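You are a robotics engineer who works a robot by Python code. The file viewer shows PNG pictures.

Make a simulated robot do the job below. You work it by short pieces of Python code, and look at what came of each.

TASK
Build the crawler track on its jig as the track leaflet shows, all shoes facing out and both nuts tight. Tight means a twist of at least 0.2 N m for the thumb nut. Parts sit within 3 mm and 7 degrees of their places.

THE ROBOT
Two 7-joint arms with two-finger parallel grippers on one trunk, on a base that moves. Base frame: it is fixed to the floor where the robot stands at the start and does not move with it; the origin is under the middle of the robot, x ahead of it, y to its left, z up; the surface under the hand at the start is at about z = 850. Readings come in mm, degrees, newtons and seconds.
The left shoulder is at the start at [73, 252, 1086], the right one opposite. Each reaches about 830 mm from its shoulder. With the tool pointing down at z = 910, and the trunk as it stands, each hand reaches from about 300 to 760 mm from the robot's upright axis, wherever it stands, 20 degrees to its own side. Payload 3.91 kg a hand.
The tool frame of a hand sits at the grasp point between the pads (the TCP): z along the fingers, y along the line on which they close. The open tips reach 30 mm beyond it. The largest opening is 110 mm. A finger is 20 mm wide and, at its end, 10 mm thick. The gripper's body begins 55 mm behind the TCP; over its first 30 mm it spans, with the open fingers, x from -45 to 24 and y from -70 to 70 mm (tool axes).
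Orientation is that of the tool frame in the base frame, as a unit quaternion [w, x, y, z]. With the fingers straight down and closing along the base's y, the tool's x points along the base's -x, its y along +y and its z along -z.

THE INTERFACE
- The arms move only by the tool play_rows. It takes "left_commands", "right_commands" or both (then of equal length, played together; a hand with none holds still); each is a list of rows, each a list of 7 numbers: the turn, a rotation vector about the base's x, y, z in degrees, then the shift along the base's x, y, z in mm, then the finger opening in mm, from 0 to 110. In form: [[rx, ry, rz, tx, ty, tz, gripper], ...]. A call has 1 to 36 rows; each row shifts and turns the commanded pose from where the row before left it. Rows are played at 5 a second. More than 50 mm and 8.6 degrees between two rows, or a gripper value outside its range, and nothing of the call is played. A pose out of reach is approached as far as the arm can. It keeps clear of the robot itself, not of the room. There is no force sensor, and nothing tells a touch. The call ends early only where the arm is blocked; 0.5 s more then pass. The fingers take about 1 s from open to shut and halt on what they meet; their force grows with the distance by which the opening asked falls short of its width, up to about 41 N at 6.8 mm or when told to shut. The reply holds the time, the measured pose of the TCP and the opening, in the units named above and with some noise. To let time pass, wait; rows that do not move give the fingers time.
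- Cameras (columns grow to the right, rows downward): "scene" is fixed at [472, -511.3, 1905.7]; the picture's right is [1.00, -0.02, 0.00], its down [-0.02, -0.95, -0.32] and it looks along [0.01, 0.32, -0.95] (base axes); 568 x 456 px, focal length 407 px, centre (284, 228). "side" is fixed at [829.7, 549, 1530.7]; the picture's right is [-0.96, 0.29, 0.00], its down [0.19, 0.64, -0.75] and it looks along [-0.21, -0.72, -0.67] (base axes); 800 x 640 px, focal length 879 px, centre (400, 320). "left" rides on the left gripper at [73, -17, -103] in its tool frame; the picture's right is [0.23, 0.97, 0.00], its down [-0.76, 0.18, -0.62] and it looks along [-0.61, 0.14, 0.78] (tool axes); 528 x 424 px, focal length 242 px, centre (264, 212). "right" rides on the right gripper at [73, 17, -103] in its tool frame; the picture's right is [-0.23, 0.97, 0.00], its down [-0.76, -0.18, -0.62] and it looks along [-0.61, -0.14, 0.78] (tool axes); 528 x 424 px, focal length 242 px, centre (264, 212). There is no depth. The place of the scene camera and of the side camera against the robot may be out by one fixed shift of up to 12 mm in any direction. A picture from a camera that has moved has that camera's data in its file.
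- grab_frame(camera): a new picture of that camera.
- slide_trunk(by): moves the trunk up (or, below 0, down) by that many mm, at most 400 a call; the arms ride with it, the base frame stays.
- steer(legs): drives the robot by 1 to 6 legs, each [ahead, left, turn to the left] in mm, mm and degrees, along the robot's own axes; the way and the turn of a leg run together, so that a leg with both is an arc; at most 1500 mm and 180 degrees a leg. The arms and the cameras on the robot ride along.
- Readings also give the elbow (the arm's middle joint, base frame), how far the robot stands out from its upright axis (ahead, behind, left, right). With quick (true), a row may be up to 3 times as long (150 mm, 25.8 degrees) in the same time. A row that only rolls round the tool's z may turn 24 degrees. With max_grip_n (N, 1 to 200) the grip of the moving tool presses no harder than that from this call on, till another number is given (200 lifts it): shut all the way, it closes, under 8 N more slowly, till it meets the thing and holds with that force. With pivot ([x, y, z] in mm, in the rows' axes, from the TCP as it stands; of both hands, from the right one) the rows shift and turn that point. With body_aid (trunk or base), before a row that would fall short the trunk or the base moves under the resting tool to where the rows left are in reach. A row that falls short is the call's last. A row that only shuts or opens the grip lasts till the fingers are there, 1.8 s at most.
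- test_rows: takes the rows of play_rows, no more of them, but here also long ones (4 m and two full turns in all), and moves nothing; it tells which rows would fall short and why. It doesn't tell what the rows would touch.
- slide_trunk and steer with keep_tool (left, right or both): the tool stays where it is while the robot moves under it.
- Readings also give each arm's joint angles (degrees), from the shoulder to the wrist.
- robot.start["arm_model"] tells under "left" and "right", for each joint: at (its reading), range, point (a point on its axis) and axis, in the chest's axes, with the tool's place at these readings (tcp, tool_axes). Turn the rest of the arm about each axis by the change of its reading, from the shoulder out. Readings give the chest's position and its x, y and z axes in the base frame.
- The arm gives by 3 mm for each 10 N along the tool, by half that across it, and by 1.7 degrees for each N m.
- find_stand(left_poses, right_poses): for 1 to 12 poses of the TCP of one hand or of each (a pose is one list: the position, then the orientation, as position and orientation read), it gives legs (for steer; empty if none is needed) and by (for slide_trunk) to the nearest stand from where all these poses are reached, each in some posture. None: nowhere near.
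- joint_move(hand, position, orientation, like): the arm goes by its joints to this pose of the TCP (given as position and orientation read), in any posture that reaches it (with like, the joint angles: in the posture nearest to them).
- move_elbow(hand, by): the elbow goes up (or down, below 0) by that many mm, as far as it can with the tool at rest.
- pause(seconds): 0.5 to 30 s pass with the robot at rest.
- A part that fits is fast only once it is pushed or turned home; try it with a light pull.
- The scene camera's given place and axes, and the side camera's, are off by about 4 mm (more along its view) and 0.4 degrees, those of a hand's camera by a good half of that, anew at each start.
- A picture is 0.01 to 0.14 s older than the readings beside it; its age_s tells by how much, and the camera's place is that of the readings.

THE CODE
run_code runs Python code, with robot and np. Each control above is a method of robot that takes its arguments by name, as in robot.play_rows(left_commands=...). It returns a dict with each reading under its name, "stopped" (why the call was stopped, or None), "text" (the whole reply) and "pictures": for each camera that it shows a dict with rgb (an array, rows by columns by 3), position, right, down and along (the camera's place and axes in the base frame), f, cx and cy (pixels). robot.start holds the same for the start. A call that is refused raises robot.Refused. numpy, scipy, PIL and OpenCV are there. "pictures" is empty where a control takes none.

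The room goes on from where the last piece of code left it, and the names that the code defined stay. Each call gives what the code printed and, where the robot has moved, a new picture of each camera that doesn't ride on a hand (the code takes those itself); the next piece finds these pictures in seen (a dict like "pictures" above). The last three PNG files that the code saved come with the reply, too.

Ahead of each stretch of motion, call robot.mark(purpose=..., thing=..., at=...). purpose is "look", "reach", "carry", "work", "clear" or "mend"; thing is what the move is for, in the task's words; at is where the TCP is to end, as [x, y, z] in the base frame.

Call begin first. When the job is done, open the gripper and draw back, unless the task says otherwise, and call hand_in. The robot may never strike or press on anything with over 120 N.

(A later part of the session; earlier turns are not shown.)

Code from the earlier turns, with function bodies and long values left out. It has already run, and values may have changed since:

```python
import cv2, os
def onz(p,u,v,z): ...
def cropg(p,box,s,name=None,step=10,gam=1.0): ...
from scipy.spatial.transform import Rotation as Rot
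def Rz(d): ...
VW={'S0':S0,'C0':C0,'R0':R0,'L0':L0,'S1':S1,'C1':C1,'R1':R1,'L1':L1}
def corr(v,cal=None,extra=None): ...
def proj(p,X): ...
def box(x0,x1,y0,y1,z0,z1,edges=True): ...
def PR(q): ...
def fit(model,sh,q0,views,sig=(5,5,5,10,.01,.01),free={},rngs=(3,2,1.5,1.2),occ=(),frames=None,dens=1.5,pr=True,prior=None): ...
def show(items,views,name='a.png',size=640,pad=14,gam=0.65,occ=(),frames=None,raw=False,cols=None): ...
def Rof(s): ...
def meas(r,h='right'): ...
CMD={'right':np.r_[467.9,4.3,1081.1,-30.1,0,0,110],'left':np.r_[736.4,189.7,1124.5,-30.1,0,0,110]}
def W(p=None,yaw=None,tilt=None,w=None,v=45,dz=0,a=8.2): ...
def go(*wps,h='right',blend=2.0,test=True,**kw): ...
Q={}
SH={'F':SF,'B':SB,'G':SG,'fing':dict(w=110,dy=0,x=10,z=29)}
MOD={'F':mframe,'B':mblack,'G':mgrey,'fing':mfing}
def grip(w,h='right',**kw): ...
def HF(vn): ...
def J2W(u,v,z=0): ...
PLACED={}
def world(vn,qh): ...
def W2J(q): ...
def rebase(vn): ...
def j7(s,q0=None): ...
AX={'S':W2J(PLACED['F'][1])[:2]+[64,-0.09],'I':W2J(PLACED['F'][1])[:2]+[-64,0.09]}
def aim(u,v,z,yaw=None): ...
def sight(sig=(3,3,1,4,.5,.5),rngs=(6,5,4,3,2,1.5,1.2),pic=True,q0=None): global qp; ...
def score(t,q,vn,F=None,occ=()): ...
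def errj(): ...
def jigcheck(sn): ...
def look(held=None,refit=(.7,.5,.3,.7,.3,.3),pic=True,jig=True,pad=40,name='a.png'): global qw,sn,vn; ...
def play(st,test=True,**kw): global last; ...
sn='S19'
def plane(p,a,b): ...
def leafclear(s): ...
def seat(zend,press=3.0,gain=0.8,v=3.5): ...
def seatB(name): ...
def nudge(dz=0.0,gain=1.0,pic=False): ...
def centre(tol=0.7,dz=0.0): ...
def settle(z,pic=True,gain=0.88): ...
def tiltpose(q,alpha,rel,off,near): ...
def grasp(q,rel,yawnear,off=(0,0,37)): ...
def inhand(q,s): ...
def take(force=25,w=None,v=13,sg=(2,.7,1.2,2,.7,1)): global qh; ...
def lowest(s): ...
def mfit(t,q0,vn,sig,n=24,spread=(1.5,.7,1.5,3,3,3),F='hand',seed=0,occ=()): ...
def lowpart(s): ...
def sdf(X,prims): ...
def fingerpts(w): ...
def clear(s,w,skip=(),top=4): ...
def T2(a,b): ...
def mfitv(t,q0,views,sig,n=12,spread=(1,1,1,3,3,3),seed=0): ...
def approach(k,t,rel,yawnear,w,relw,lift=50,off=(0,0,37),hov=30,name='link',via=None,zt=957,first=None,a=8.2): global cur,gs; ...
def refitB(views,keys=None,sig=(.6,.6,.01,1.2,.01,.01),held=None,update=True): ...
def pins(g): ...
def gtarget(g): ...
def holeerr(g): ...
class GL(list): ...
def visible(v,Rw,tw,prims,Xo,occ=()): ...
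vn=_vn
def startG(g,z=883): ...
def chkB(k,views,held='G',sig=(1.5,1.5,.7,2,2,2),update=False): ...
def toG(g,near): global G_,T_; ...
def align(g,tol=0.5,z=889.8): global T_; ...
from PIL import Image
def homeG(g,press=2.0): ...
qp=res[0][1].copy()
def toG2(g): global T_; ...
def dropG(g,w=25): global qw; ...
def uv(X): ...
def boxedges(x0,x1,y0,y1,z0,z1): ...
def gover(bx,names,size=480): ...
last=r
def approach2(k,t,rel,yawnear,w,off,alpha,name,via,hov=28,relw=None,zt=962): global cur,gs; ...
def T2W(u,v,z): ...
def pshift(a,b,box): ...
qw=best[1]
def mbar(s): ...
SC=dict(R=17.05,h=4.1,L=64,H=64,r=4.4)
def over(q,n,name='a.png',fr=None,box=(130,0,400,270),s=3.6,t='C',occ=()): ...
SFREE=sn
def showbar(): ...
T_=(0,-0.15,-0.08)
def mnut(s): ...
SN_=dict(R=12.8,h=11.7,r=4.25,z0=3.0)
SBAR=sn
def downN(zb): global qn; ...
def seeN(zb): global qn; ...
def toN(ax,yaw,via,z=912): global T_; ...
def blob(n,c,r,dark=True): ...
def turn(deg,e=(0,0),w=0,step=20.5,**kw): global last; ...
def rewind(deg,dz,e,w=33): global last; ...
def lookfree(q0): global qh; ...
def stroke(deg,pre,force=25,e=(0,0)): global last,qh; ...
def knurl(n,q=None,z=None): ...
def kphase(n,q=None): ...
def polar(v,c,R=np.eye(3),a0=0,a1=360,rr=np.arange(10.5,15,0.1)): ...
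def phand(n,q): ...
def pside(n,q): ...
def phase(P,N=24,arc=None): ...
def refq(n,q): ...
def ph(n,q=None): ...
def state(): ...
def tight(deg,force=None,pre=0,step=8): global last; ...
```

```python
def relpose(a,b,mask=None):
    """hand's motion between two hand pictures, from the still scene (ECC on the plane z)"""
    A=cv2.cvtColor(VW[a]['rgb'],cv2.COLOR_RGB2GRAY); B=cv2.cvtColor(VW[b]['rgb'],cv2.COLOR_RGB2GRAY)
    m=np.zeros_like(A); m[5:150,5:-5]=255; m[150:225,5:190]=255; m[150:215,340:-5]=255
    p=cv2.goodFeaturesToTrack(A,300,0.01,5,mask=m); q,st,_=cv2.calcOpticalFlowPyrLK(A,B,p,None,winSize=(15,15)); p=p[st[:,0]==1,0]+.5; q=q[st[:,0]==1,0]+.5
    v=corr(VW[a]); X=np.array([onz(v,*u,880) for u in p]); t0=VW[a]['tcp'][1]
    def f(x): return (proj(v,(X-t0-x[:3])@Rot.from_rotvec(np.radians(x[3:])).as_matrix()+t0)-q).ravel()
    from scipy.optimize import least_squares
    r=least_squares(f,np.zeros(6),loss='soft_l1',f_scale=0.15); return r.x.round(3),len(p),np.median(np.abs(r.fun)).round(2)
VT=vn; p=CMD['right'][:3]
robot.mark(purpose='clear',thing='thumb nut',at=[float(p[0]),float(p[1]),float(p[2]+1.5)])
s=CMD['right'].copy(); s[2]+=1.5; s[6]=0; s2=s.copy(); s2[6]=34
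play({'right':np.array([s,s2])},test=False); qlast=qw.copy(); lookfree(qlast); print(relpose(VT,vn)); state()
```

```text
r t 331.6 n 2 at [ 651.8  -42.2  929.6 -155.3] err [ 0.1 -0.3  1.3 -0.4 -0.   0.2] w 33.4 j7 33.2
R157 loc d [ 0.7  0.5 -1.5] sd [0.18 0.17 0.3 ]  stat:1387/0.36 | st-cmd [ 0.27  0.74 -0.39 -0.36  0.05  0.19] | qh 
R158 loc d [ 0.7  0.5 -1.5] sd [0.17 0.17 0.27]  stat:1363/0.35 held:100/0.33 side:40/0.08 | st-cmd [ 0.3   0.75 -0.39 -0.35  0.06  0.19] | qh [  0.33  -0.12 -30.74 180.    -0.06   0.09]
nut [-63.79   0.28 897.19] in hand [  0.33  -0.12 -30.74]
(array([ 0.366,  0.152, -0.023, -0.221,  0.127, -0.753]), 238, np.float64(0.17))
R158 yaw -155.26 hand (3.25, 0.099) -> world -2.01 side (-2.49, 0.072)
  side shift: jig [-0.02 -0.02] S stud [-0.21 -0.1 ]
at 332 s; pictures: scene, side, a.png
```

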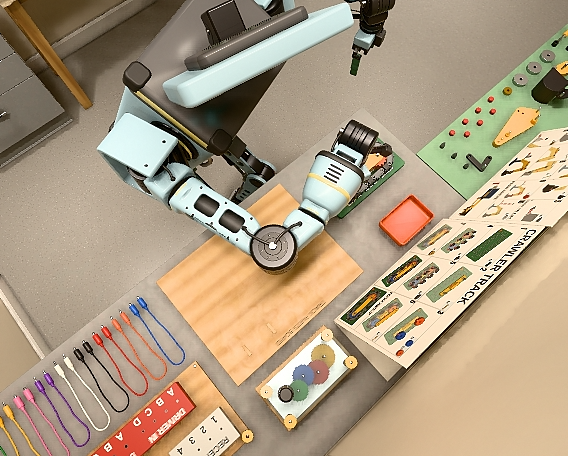

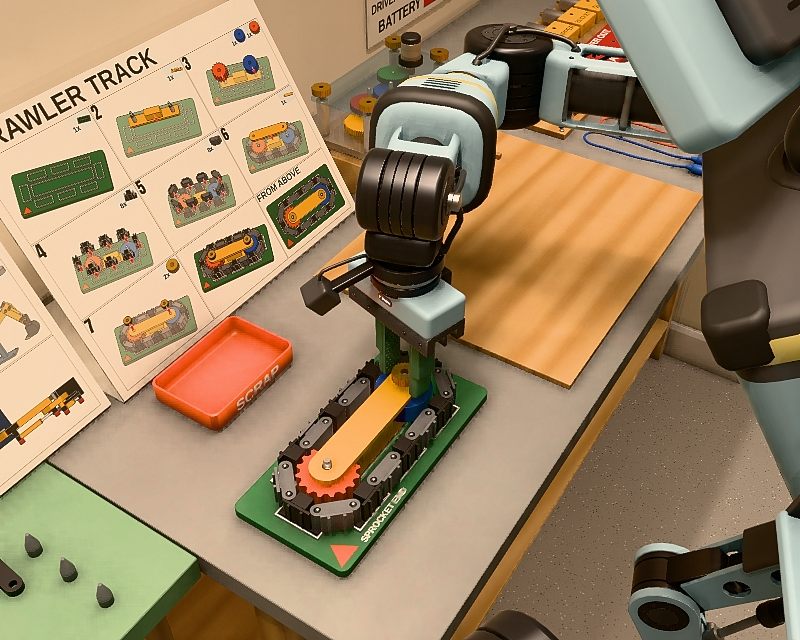

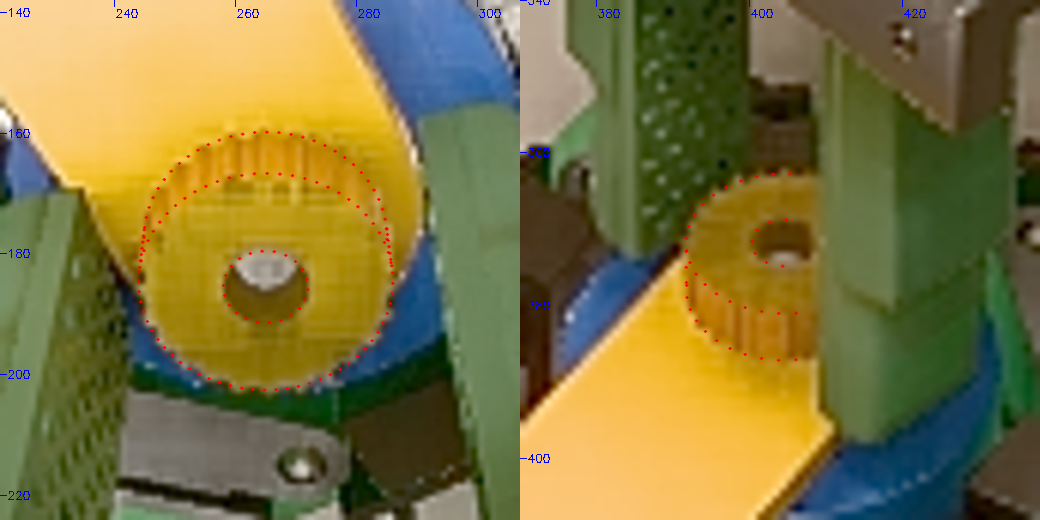

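```python
PLACED['nI']=('N',np.r_[J2W(-63.9,0.1,897.0),0,0,0])
C=corr(VW['Cz']); print('table back edge',uv(onz(C,326,454,850.7)),uv(onz(C,374,406,850.7)))
Q['N2']=np.array([392.8,-666,858.6,-24.6,0,0]); cur={}
g=grasp(Q['N2'],180,-204,(0,0,32.2)); print(g.round(1),j7(g,np.array([119,63,-87,46,-91,90,-20.])))
G=np.vstack([boxedges(-24,24,-71,71,-100,-55),boxedges(-45,-23,-20,20,-105,-62),boxedges(55,100,-8,42,-130,-78)])@Rof(g).T+g[:3]
Gu=np.array([uv(x) for x in G]); print('u max',Gu[:,0].max(),'v max',Gu[:,1].max(),'z min',Gu[:,2].min())
F=np.array([uv(x) for x in fingerpts(35)@Rof(g).T+g[:3]]); F=F[F[:,2]<885]; print('finger to receiver',np.hypot(np.maximum(F[:,0]+141.3,0),np.maximum(F[:,1]-748.8,0)).min().round(1))
S=corr(VW[SBAR]); print('plate corner', uv(onz(S,449,61,969)))
```

```text
table back edge [-21.8 912.2 850.7] [134.9 913.6 850.7]
[ 392.8 -666.   890.8 -204.6    0.     0. ] (array([119,  62, -87,  45, -91,  90, -23]), np.float64(0.0), array([ 208., -419., 1082.]))
u max -58.0 v max 870.1 z min 945.8
finger to receiver 11.3
plate corner [-38.8 705.  969. ]
at 332 s; pictures: none, as the robot has not moved
```

```python
approach2('N2','N',180,-204,35,(0,0,32.2),0,'thumb nut',lambda gs:[W(dz=34,v=18),W(T2W(-40,615,962),-195,[0,0],w=35),W(T2W(-128,700,955),gs[3],v=38)],hov=24)
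sight(sig=(3,3,1.2,.01,.3,.3)); print(qp.round(2)); SN1=sn
cropg(VW[sn],(250,335,480,555),4,'b.png',step=0,gam=0.8)
```

```text
IK (array([118,  62, -86,  45, -92,  90, -23]), np.float64(0.0), array([ 208., -419., 1081.])) [ 392.8 -666.   890.8 -204.6    0.     0. ]
r t 336.6 n 23 at [ 392.5 -666.9  915.8 -204.7] err [-0.3 -0.9  1.  -0.1 -0.1 -0.1] w 34.4 j7 -22.5
fit [ 393.05 -663.36  858.71  -24.6    -0.01   -0.01] sd [0.42 0.33 0.93 0.01 0.3  0.3 ] {} n [100] med 0.3
  moved by [ 0.25  2.64  0.11 -0.   -0.01 -0.01] score 0.47
[ 393.05 -663.36  858.71  -24.6    -0.01   -0.01]
at 337 s; pictures: scene, side, a.png, b.png
```

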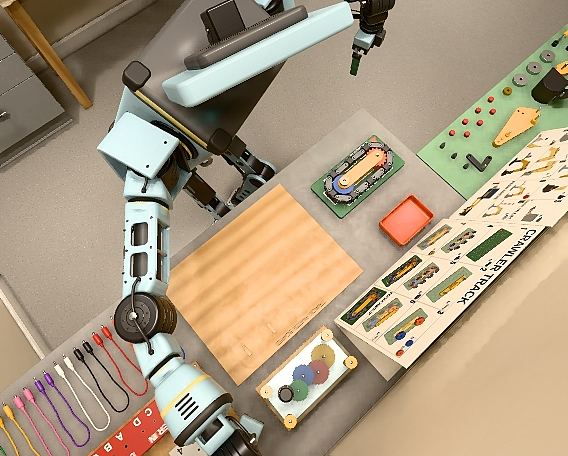

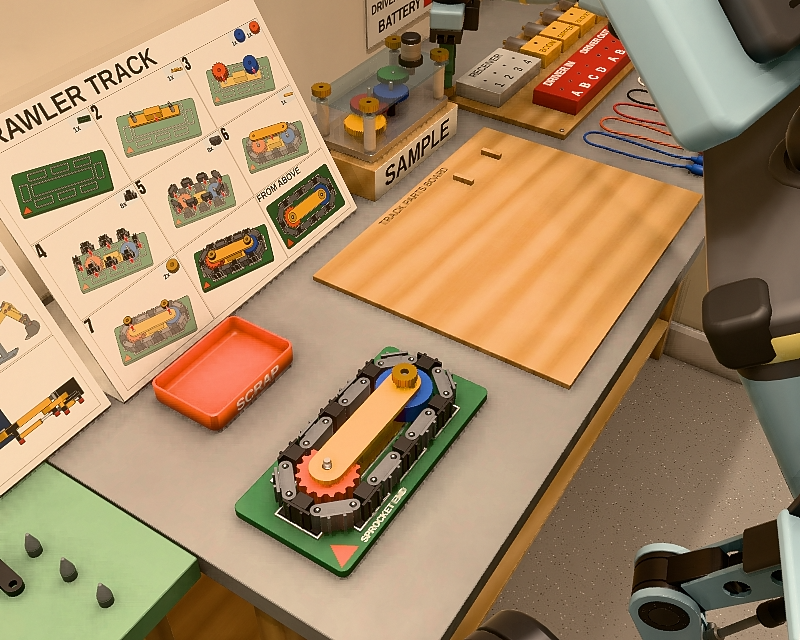

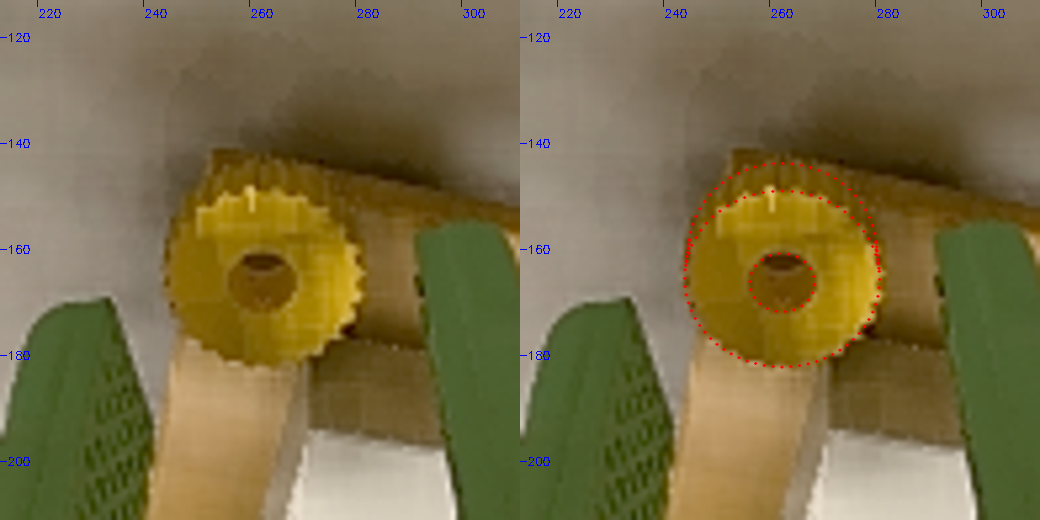

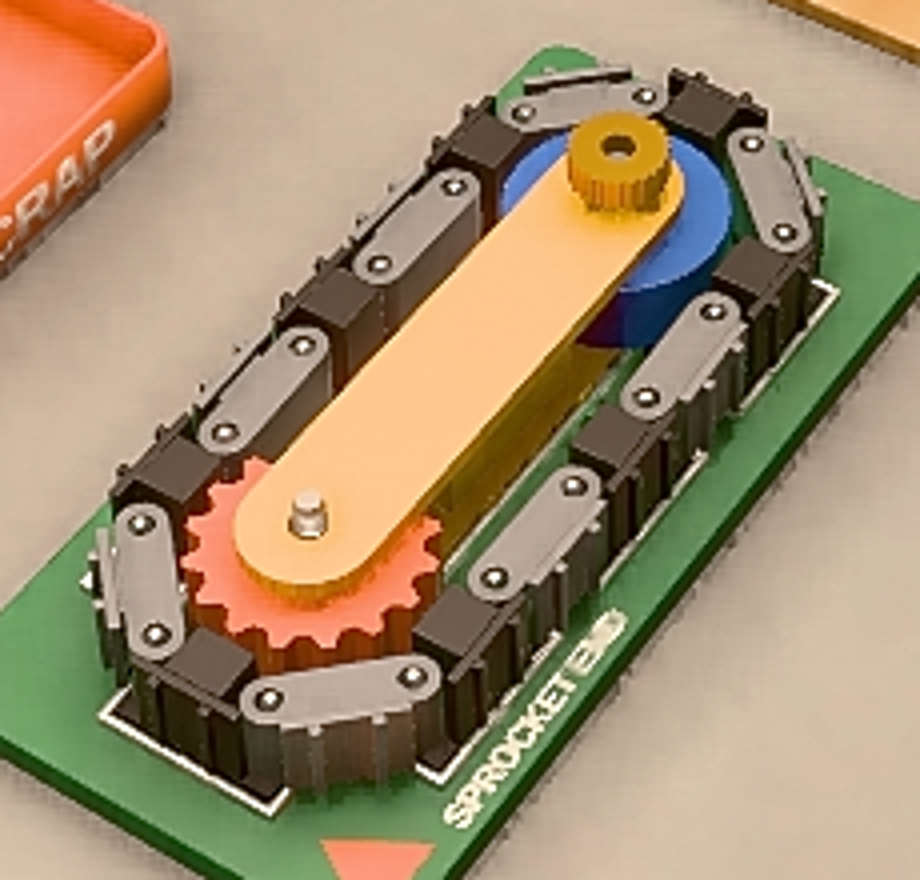

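```python
downN(858.6)
```

```text
r t 338.1 n 5 at [ 392.6 -663.4  890.4 -204.7] err [-0.4 -0.  -0.5 -0.1 -0.  -0.1] w 34.4 j7 -21.8
fit [ 392.33 -663.07  858.85  -24.6    -0.     -0.  ] sd [0.35 0.29 0.67 0.01 0.01 0.01] {} n [96] med 0.33
in hand [   1.01   -0.1   -31.6  -179.91    0.06   -0.11]
at 338 s; pictures: scene, side, a.png
```

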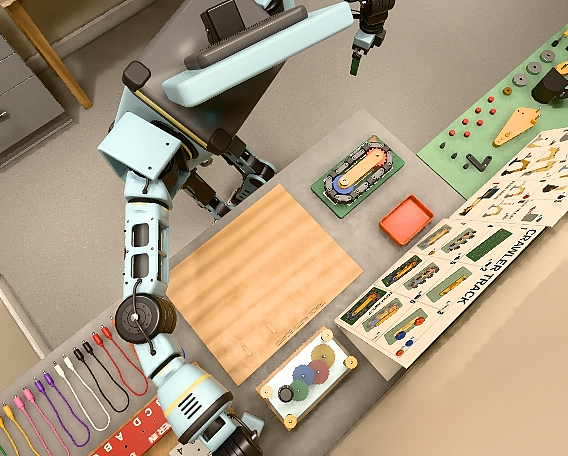

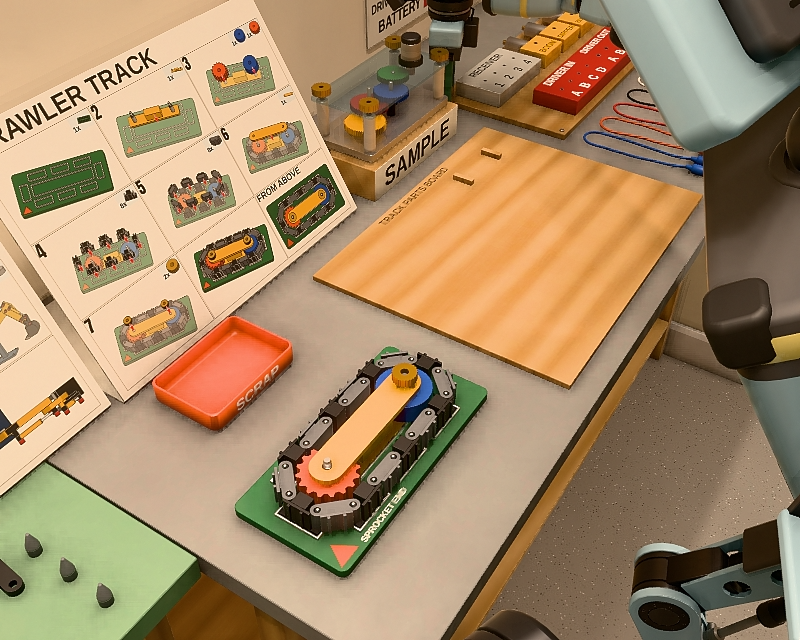

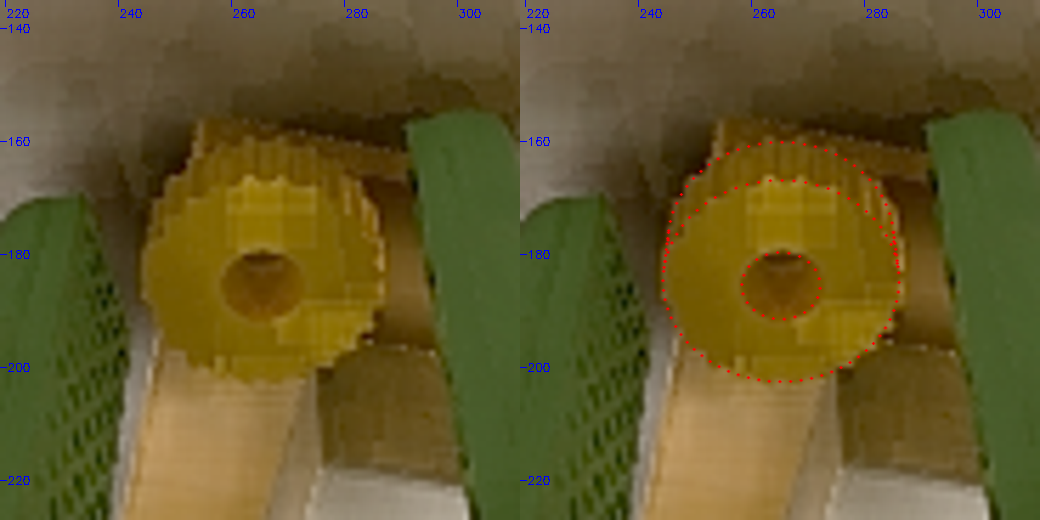

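```python
grip(0,max_grip_n=25); look(jig=False); qh,_=fit(mnut,SN_,np.array([1,0.2,-31.6,180,0,0.]),[vn],frames=[HF(vn)],sig=(1.5,.5,.7,.01,.5,.5),rngs=(3,2,1.5,1.2))
show([(mnut,SN_,qh)],[vn],'h.png',frames=[HF(vn)],raw=True,pad=20,size=520)
t,q=PLACED['C']; q2,_=fit(mbar,SC,q,[SN1],sig=(.7,.7,.3,.5,.1,.1),rngs=(2,1.5,1.2),occ=[(*PR(PLACED[k][1]),MOD[PLACED[k][0]](SH[PLACED[k][0]])) for k in('F','nI')]); print(W2J(q2).round(2))
print('S stud top',[W2J(np.r_[onz(corr(VW[n]),*blob(n,(327,459.7),3.6,False),905.6),0,0,0])[:2].round(2) for n in(SFREE,SBAR,SN1)])
Image.fromarray(np.hstack([cropg(VW[n],(315,450,340,478),18,step=5) for n in(SFREE,SBAR,SN1)])).save('b.png')
```

```text
r t 338.9 n 1 at [ 392.2 -663.4  890.6 -204.7] err [-0.8 -0.  -0.3 -0.1 -0.  -0.1] w 24.5 j7 -21.8
fit [  0.47   0.07 -31.56 180.     0.01  -0.02] sd [0.41 0.27 0.62 0.01 0.49 0.48] {} n [73] med 0.43
fit [701.11  -0.07 892.89  40.11  -0.    -0.  ] sd [0.18 0.27 0.28 0.12 0.1  0.1 ] {} n [228] med 0.13
[  0.54  -0.4  892.89  -0.25  -0.    -0.  ]
S stud top [array([63.74, -0.3 ]), array([64.04, -0.42]), array([63.99, -0.61])]
at 339 s; pictures: scene, side, h.png, b.png
```

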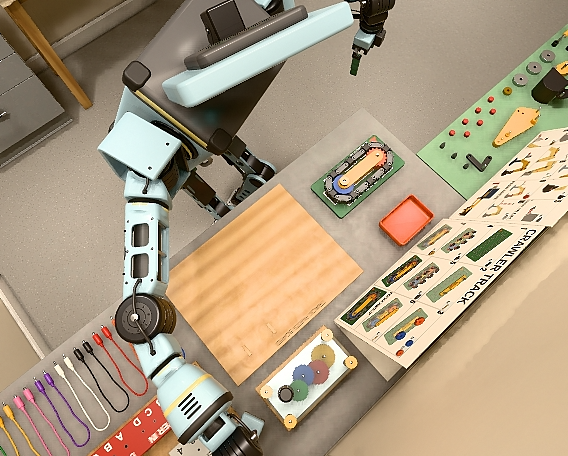

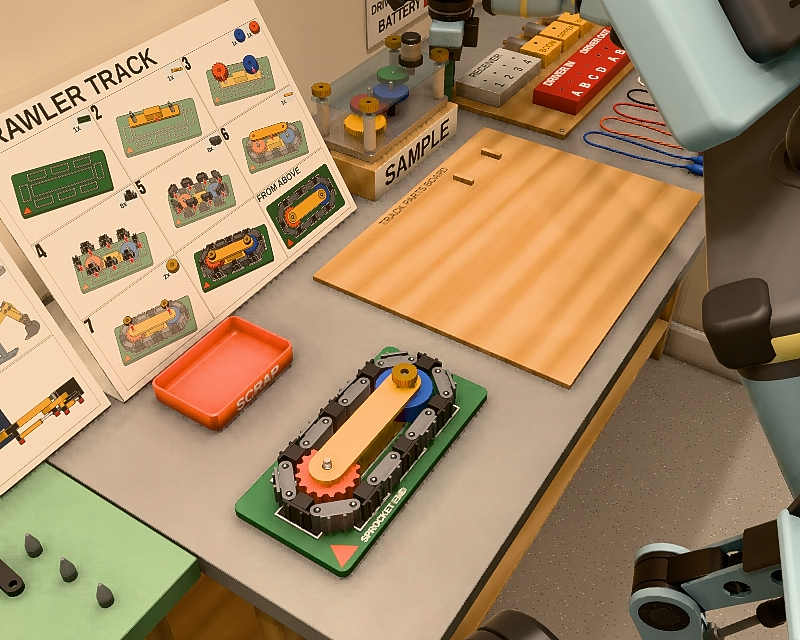

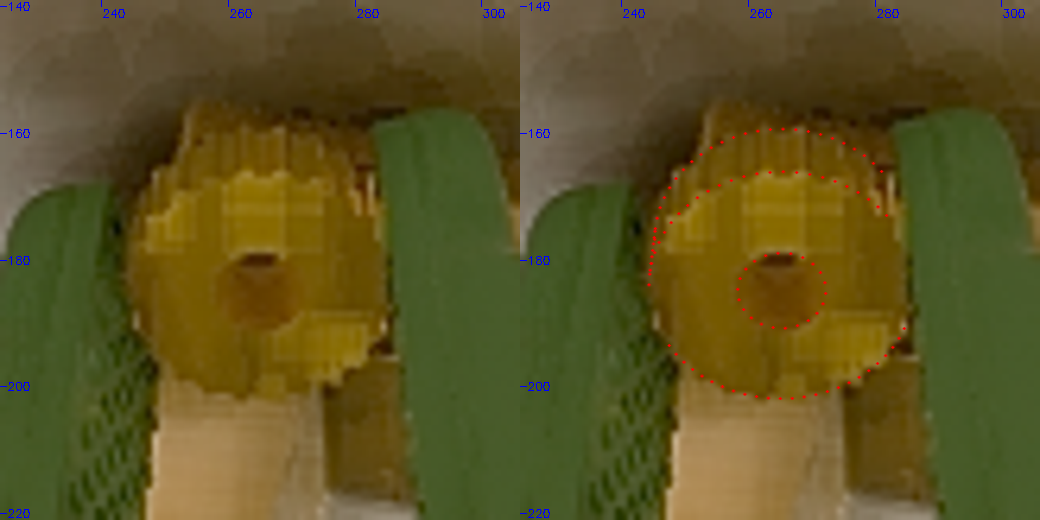

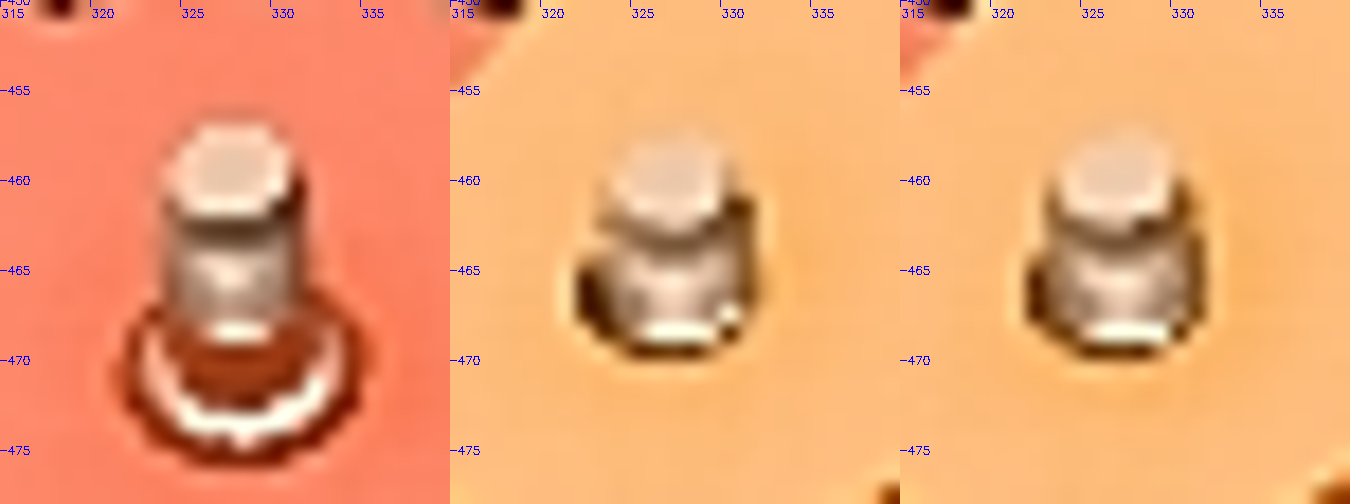

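```python
q2[4:6]=0; PLACED['C']=('C',q2); AX['S']=(64.1,-0.45); qh[4:6]=0; qh[1]=0.2
toN(AX['S'],32,lambda tg:[W(dz=56,v=20),W(T2W(-120,690,962),-185),W(T2W(-25,605,962),-155),W(np.r_[tg[:2]-[14,16],962],26)])
```

```text
IK (array([ 128,  -12,  -91,   65,  -83,   91, -166]), np.float64(0.0), array([ 516., -161., 1126.]))
r t 346.3 n 35 at [749.4  40.6 943.   31.8] err [ 0.1 -0.  -0.6 -0.2  0.2 -0.3] w 24.5 j7 -165.1
R162 loc d [-1.1 -1.   0. ] sd [0.2  0.19 0.33]  lines:17/0.06 stat:1463/0.37 held:78/0.35 side:18/0.41 | st-cmd [-0.18 -1.26 -0.03 -0.17  0.11 -0.22] | qh [  0.34  -0.01 -31.36 180.     0.02  -0.01]
[ -0.97  -1.07 912.17  -0.17   0.13  -0.22]
at 346 s; pictures: scene, side, a.png
```

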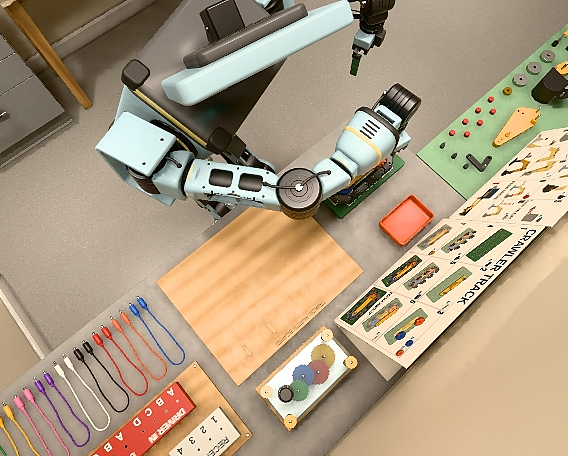

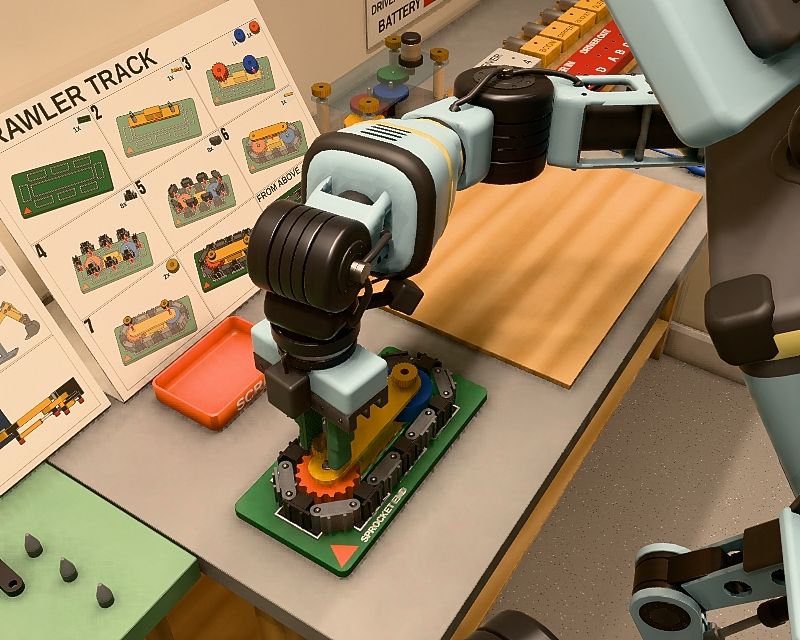

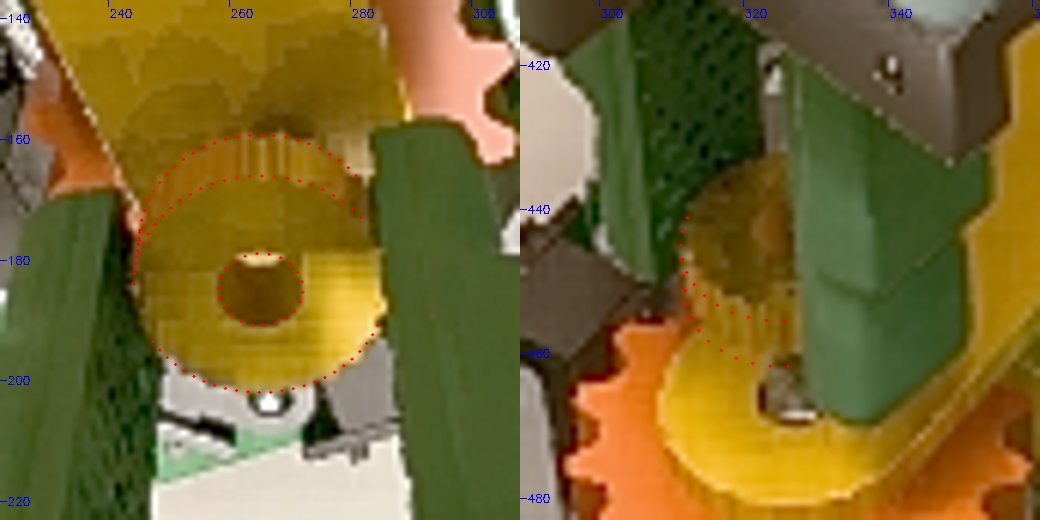

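```python
def gfing(R,t,w):
    pm=[]
    for s in(-1,1):
        a,b=sorted((s*w/2,s*(w/2+10.5))); pm.append(box(-11,11,a,b,10,30))
        a,b=sorted((s*w/2,s*(w/2+16))); pm.append(box(-11,11,a,b,-57,10.5))
    return [(R,t,GL(pm))]
Rf,tf=HF(vn); oc=gfing(*VW[vn]['tcp']); res=[]
for d in np.arange(-0.5,3.1,0.5):
    q=qh+np.r_[-0.51*d,0,0.86*d,0,0,0]; w_=world(vn,q); res.append((d,round(score('N',w_,sn,None,oc),3)))
print(res); d=max(res,key=lambda a:a[1])[0]
q=qh+np.r_[-0.51*d,0,0.86*d,0,0,0]; w_,_=fit(mnut,SN_,world(vn,q),[vn,sn],sig=(.7,.7,.7,.01,.01,.01),rngs=(1.2,1,1),occ=oc)
q=inhand(w_,VW[vn]['st']); print(q.round(2)); show([(mnut,SN_,w_)],[sn,vn],occ=oc,raw=True,pad=8,size=480,cols=2,gam=.55)
```

```text
[(np.float64(-0.5), 0.199), (np.float64(0.0), 0.207), (np.float64(0.5), 0.225), (np.float64(1.0), 0.257), (np.float64(1.5), 0.294), (np.float64(2.0), 0.292), (np.float64(2.5), 0.22), (np.float64(3.0), 0.161)]
fit [ 748.77   39.3   913.55 -148.17    0.13   -0.22] sd [0.24 0.17 0.37 0.01 0.01 0.01] {} n [79, 25] med 0.35
[ -0.46   0.11 -29.97 180.     0.02  -0.01]
at 346 s; pictures: a.png
```

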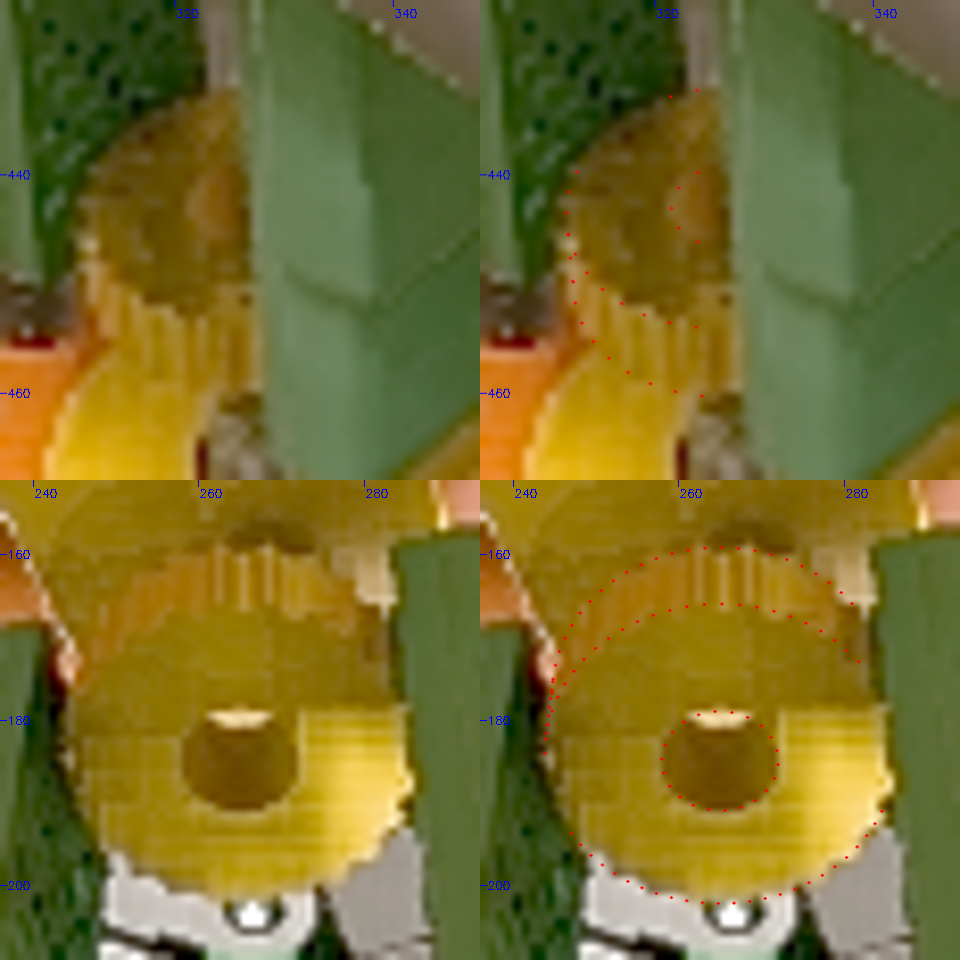

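```python
qh=np.array([-0.5,0.12,-29.9,180,0,0]); look('N',refit=(.3,.3,.4,.01,.1,.1),pad=22); print(errj().round(2))
rebase(vn); s=aim(*T_[:2],907.0,T_[2]); s[:2]=CMD['right'][:2]+0.8*(s[:2]-CMD['right'][:2])
go(W(s[:3]+[0,0,2],s[3],s[4:6],v=3),W(s[:3],v=2),blend=1); look('N',refit=(.2,.2,.3,.01,.1,.1),pad=22); print('ERR',errj().round(2))
```

```text
R163 loc d [-1.1 -1.   0.1] sd [0.19 0.19 0.31]  lines:17/0.06 stat:1457/0.36 held:79/0.30 side:20/0.51 | st-cmd [-0.21 -1.28  0.05 -0.17  0.11 -0.23] | qh [ -0.54   0.13 -29.9  180.     0.    -0.  ]
[ -1.87  -0.8  913.7   -0.17   0.11  -0.23]
r t 347.4 n 4 at [749.3  42.1 935.8  31.8] err [-0.6  1.2 -1.1 -0.2  0.2 -0.3] w 24.5 j7 -164.9
R164 loc d [-0.9 -0.8 -0.1] sd [0.17 0.17 0.29]  lines:16/0.08 stat:1440/0.38 held:76/0.33 side:20/0.51 | st-cmd [-0.8  -0.02 -1.33 -0.24  0.13 -0.22] | qh [ -0.56   0.11 -29.9  180.     0.    -0.  ]
ERR [ -0.92   0.3  905.66  -0.24   0.13  -0.22]
at 347 s; pictures: scene, side, a.png
```

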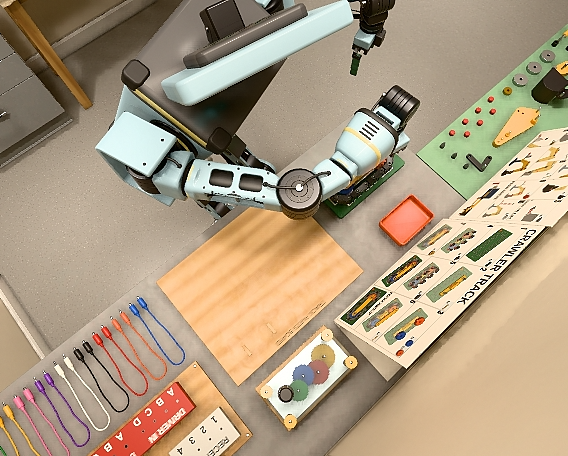

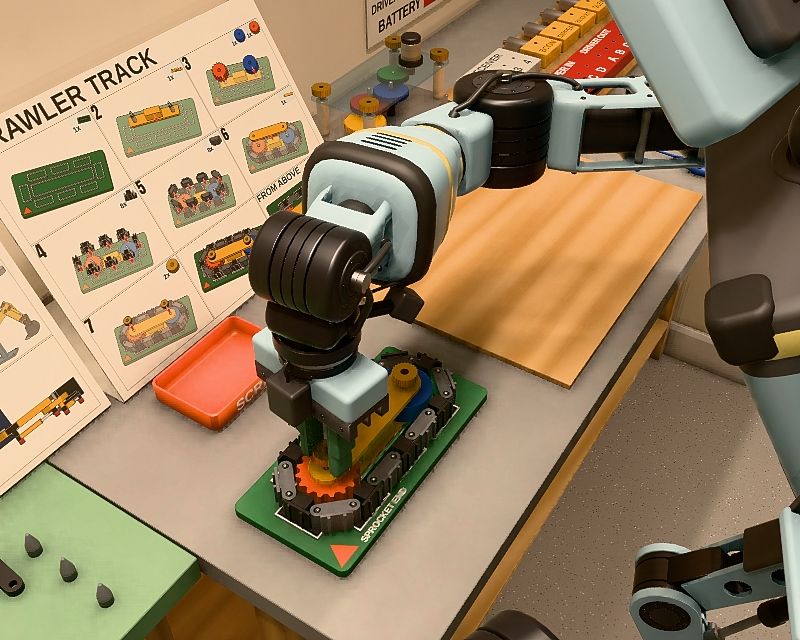

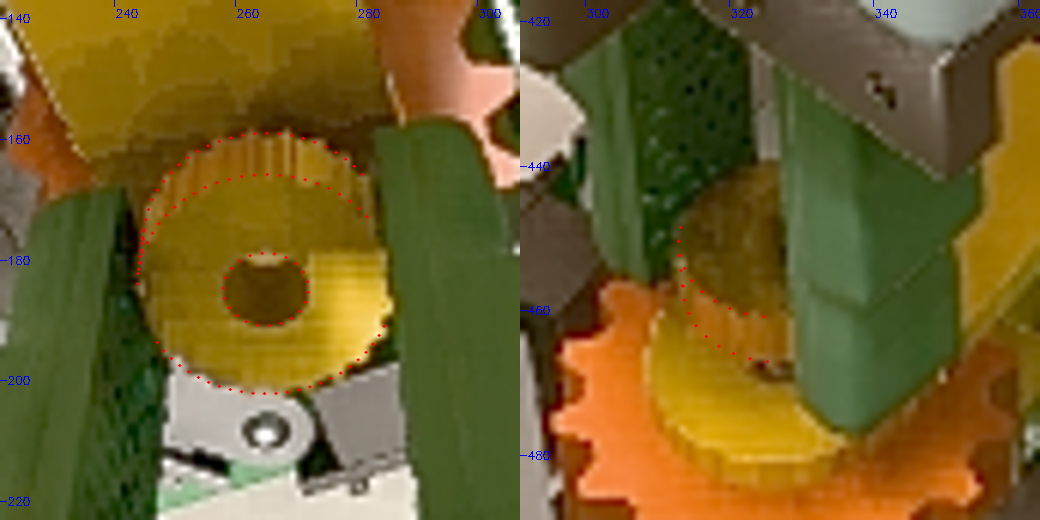

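```python
robot.mark(purpose='work',thing='thumb nut',at=[float(x) for x in J2W(*AX['S'],928.5)])
rebase(vn); s=aim(*T_[:2],qw[2],T_[2]); s=CMD['right'][:6]+0.7*(s-CMD['right'][:6])
go(W(s[:3]-[0,0,0.4],s[3],s[4:6],v=1),W(s[:3]-[0,0,qw[2]-899.4],v=1.8),blend=1); look('N',refit=(.2,.2,.4,.01,.3,.3),pad=22); print('ERR',errj().round(2)); print(last["right joints allow a turn about the tool's z of"])
```

```text
r t 348.7 n 6 at [750.5  41.5 931.   31.7] err [ 0.7  0.4  1.7 -0.2  0.1  0.3] w 24.5 j7 -165.5
R165 loc d [-0.9 -0.6  0.4] sd [0.17 0.17 0.28]  lines:20/0.11 stat:1404/0.38 held:71/0.32 side:19/0.38 | st-cmd [ 0.35  0.02  2.46 -0.16  0.06  0.41] | qh [ -0.54   0.08 -29.78 180.    -0.01  -0.01]
ERR [ -0.11   0.01 901.99  -0.23   0.09   0.34]
[340.0, 0.0]
at 349 s; pictures: scene, side, a.png
```

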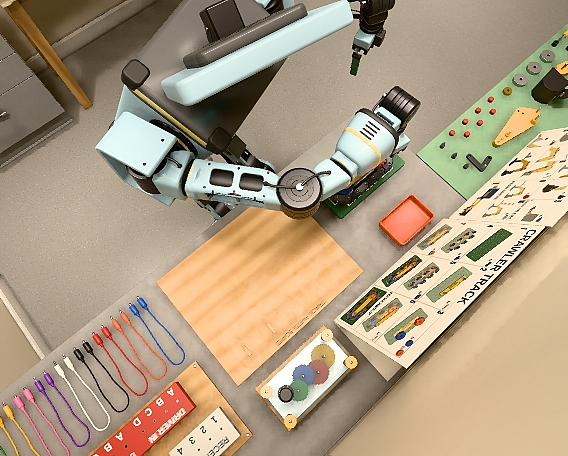

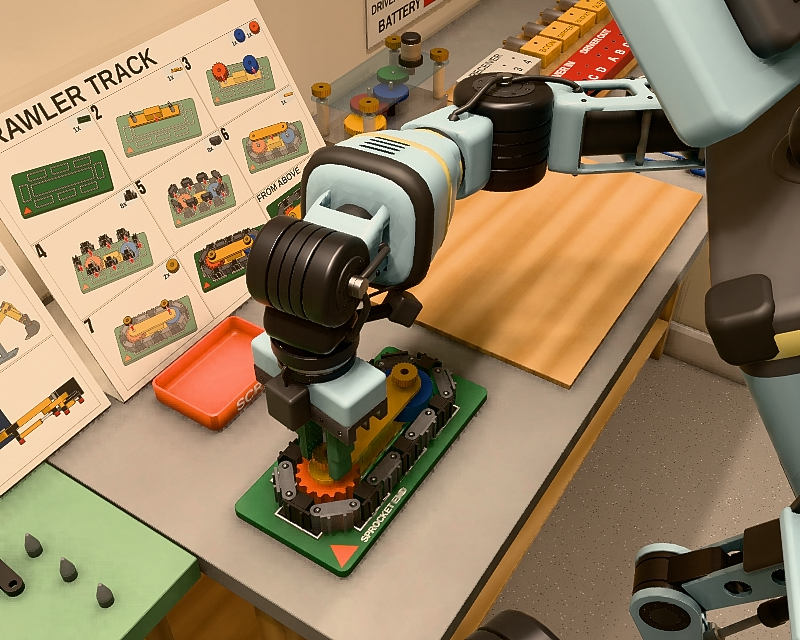

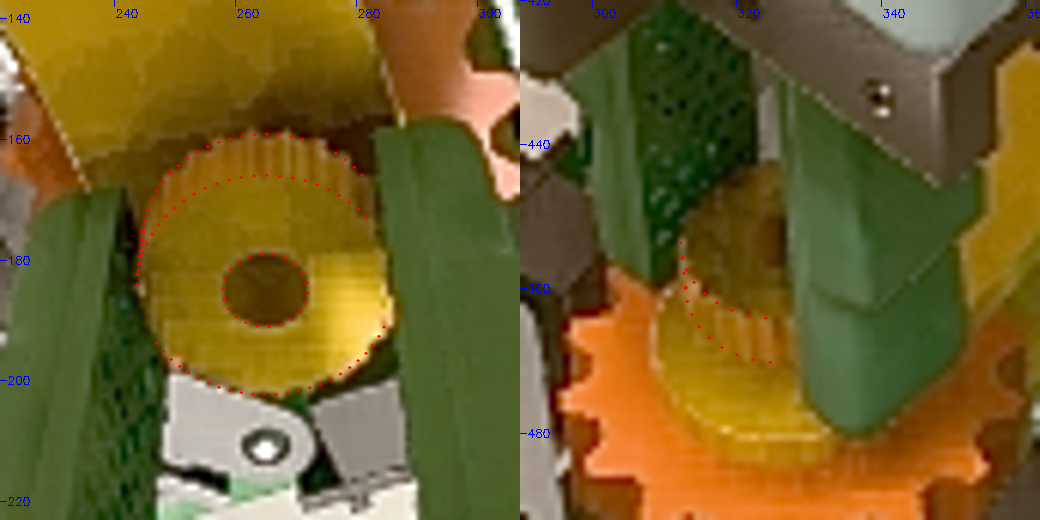

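```python
turn(-333,(qh[0],0),step=23.7); look('N',refit=(.3,.2,.4,.01,.3,.3),pad=22); print('nut',W2J(qw)[:3].round(2),jigcheck(sn)); _=ph('R165'); _=ph(vn)
```

```text
t 352.3 n 16 at [ 750.    42.7  930.4 -301.1] err [ 0.38  1.38  1.1  -0.01 -0.43  0.23] w 24.5 j7 167.4 None
R166 loc d [-0.6 -0.4 -0.4] sd [0.16 0.16 0.25]  lines:12/0.13 stat:1349/0.35 held:79/0.32 side:33/0.15 | st-cmd [ 0.34  0.27  1.37  0.   -0.51  0.26] | qh [ -0.49   0.09 -29.83 180.    -0.02  -0.  ]
nut [ 64.01  -0.47 900.85] (array([ 0.  ,  0.11, -0.03]), 31)
R165 yaw 31.77 hand (-6.51, 0.025) -> world -4.74 side (-3.23, 0.088)
R166 yaw -301.07 hand (-6.47, 0.087) -> world 7.46 side (-6.92, 0.079)
at 352 s; pictures: scene, side, a.png
```

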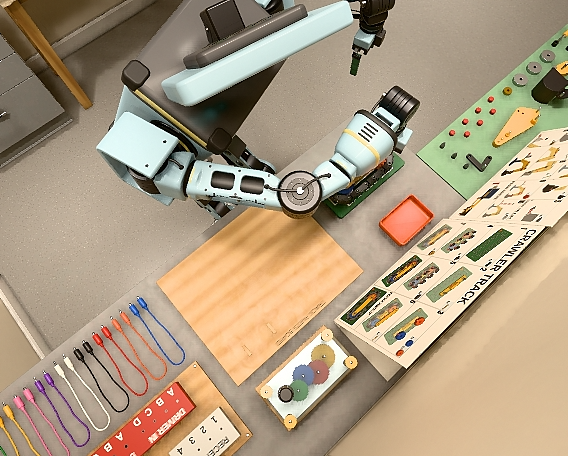

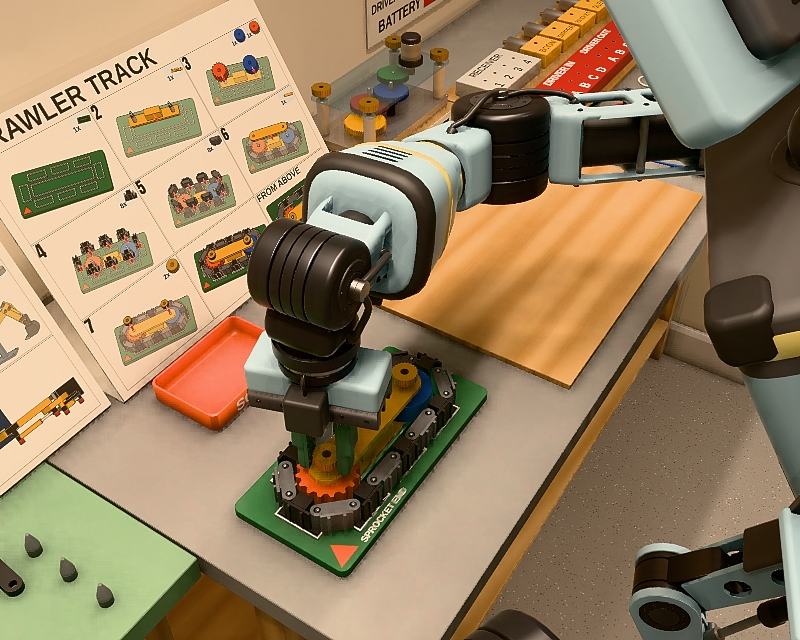

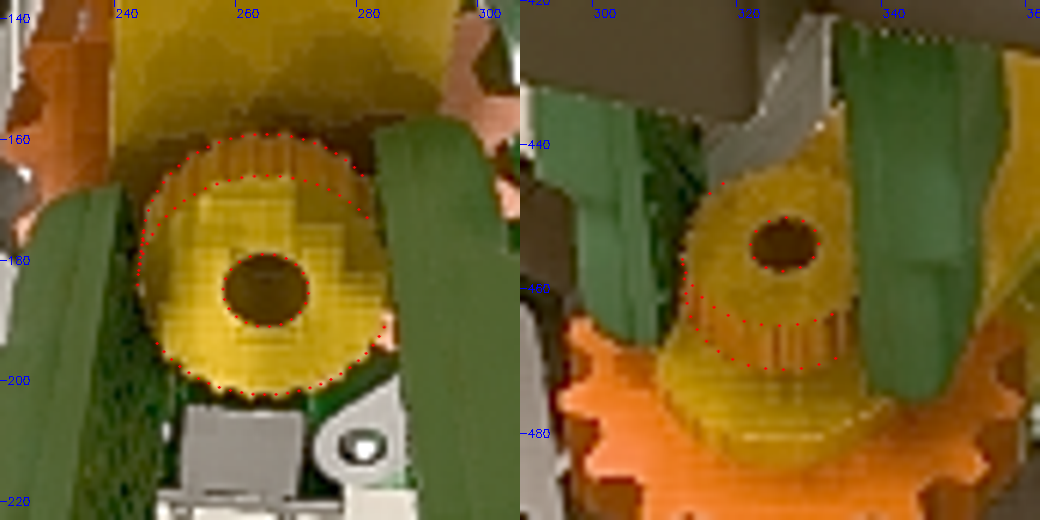

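```python
def rewind(deg,dz,e,w=33,up=0):
    global last
    c=CMD['right']; sh=Rz(c[3])@[e[0],e[1],0]+[0,0,up]; n=int(np.ceil((deg-16)/23.9))
    rows=([[0,0,0,0,0,float(dz),0]] if abs(dz)>0.3 else [])+[[0,0,0,0,0,0,w],[0,0,8,*map(float,sh),w]]+[[0,0,(deg-16)/n,0,0,0,w]]*n+[[0,0,8,0,0,0,w]]
    r=robot.play_rows(right_commands=rows); last=r
    c[:3]+=sh+[0,0,dz if abs(dz)>0.3 else 0]; c[3]+=deg; c[4:6]=Rz(deg)[:2,:2]@c[4:6]; c[6]=w
    m=meas(r,'right'); print('t',r['t'],'at',m[:4].round(1),'err',(m-c[:6]).round(2),'w',r['right_width'],'j7',r['right_joint angles'][6],r['stopped'])
    if r['stopped']: print(r['text'][:500]); raise RuntimeError('stopped')
qlast=qw.copy(); rewind(334,1.2,(qh[0],0),up=1.6); lookfree(qlast); _=ph(vn)
assert abs(qh[0])<1.1 and abs(qh[1])<1.3 and qh[2]<-29.5
rebase(vn); stroke(-334,2.4,e=(qh[0],0)); _=ph(vn); print(jigcheck(sn))
```

```text
t 356.5 at [749.6  42.9 932.9  33.4] err [ 0.24  2.    0.8   0.43 -0.06  0.54] w 32.9 j7 -166.8 None
R167 loc d [-0.8 -1.7 -0.6] sd [0.18 0.17 0.33]  lines:14/0.05 stat:1491/0.37 | st-cmd [ 0.29  0.05  0.42  0.38 -0.13  0.49] | qh 
R168 loc d [-0.8 -1.7 -0.6] sd [0.18 0.17 0.31]  lines:21/0.08 stat:1468/0.38 held:99/0.33 side:17/0.34 | st-cmd [ 0.28  0.05  0.42  0.36 -0.13  0.5 ] | qh [  0.06   0.25 -31.4  180.    -0.15  -0.41]
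nut [ 63.97  -0.24 901.13] in hand [  0.06   0.25 -31.4 ]
R168 yaw 33.29 hand (4.5, 0.065) -> world -7.21 side (-6.29, 0.108)
t 360.5 at [ 749.5   41.7  932.2 -301. ] err [-0.15  0.75  2.08 -0.31  0.3   0.07] w 24.8 j7 167.2 None
R169 loc d [-0.4 -0.8 -0.9] sd [0.17 0.16 0.26]  lines:10/0.09 stat:1335/0.35 held:80/0.29 side:32/0.23 | st-cmd [ 0.26 -0.14  1.16 -0.26  0.21  0.01] | qh [  0.06   0.1  -31.59 180.     0.04   0.  ]
nut [ 64.05  -0.65 899.7 ]
R169 yaw -300.97 hand (4.24, 0.072) -> world 3.27 side (5.08, 0.057)
(array([ 0.  ,  0.13, -0.03]), 32)
at 360 s; pictures: scene, side, a.png
```

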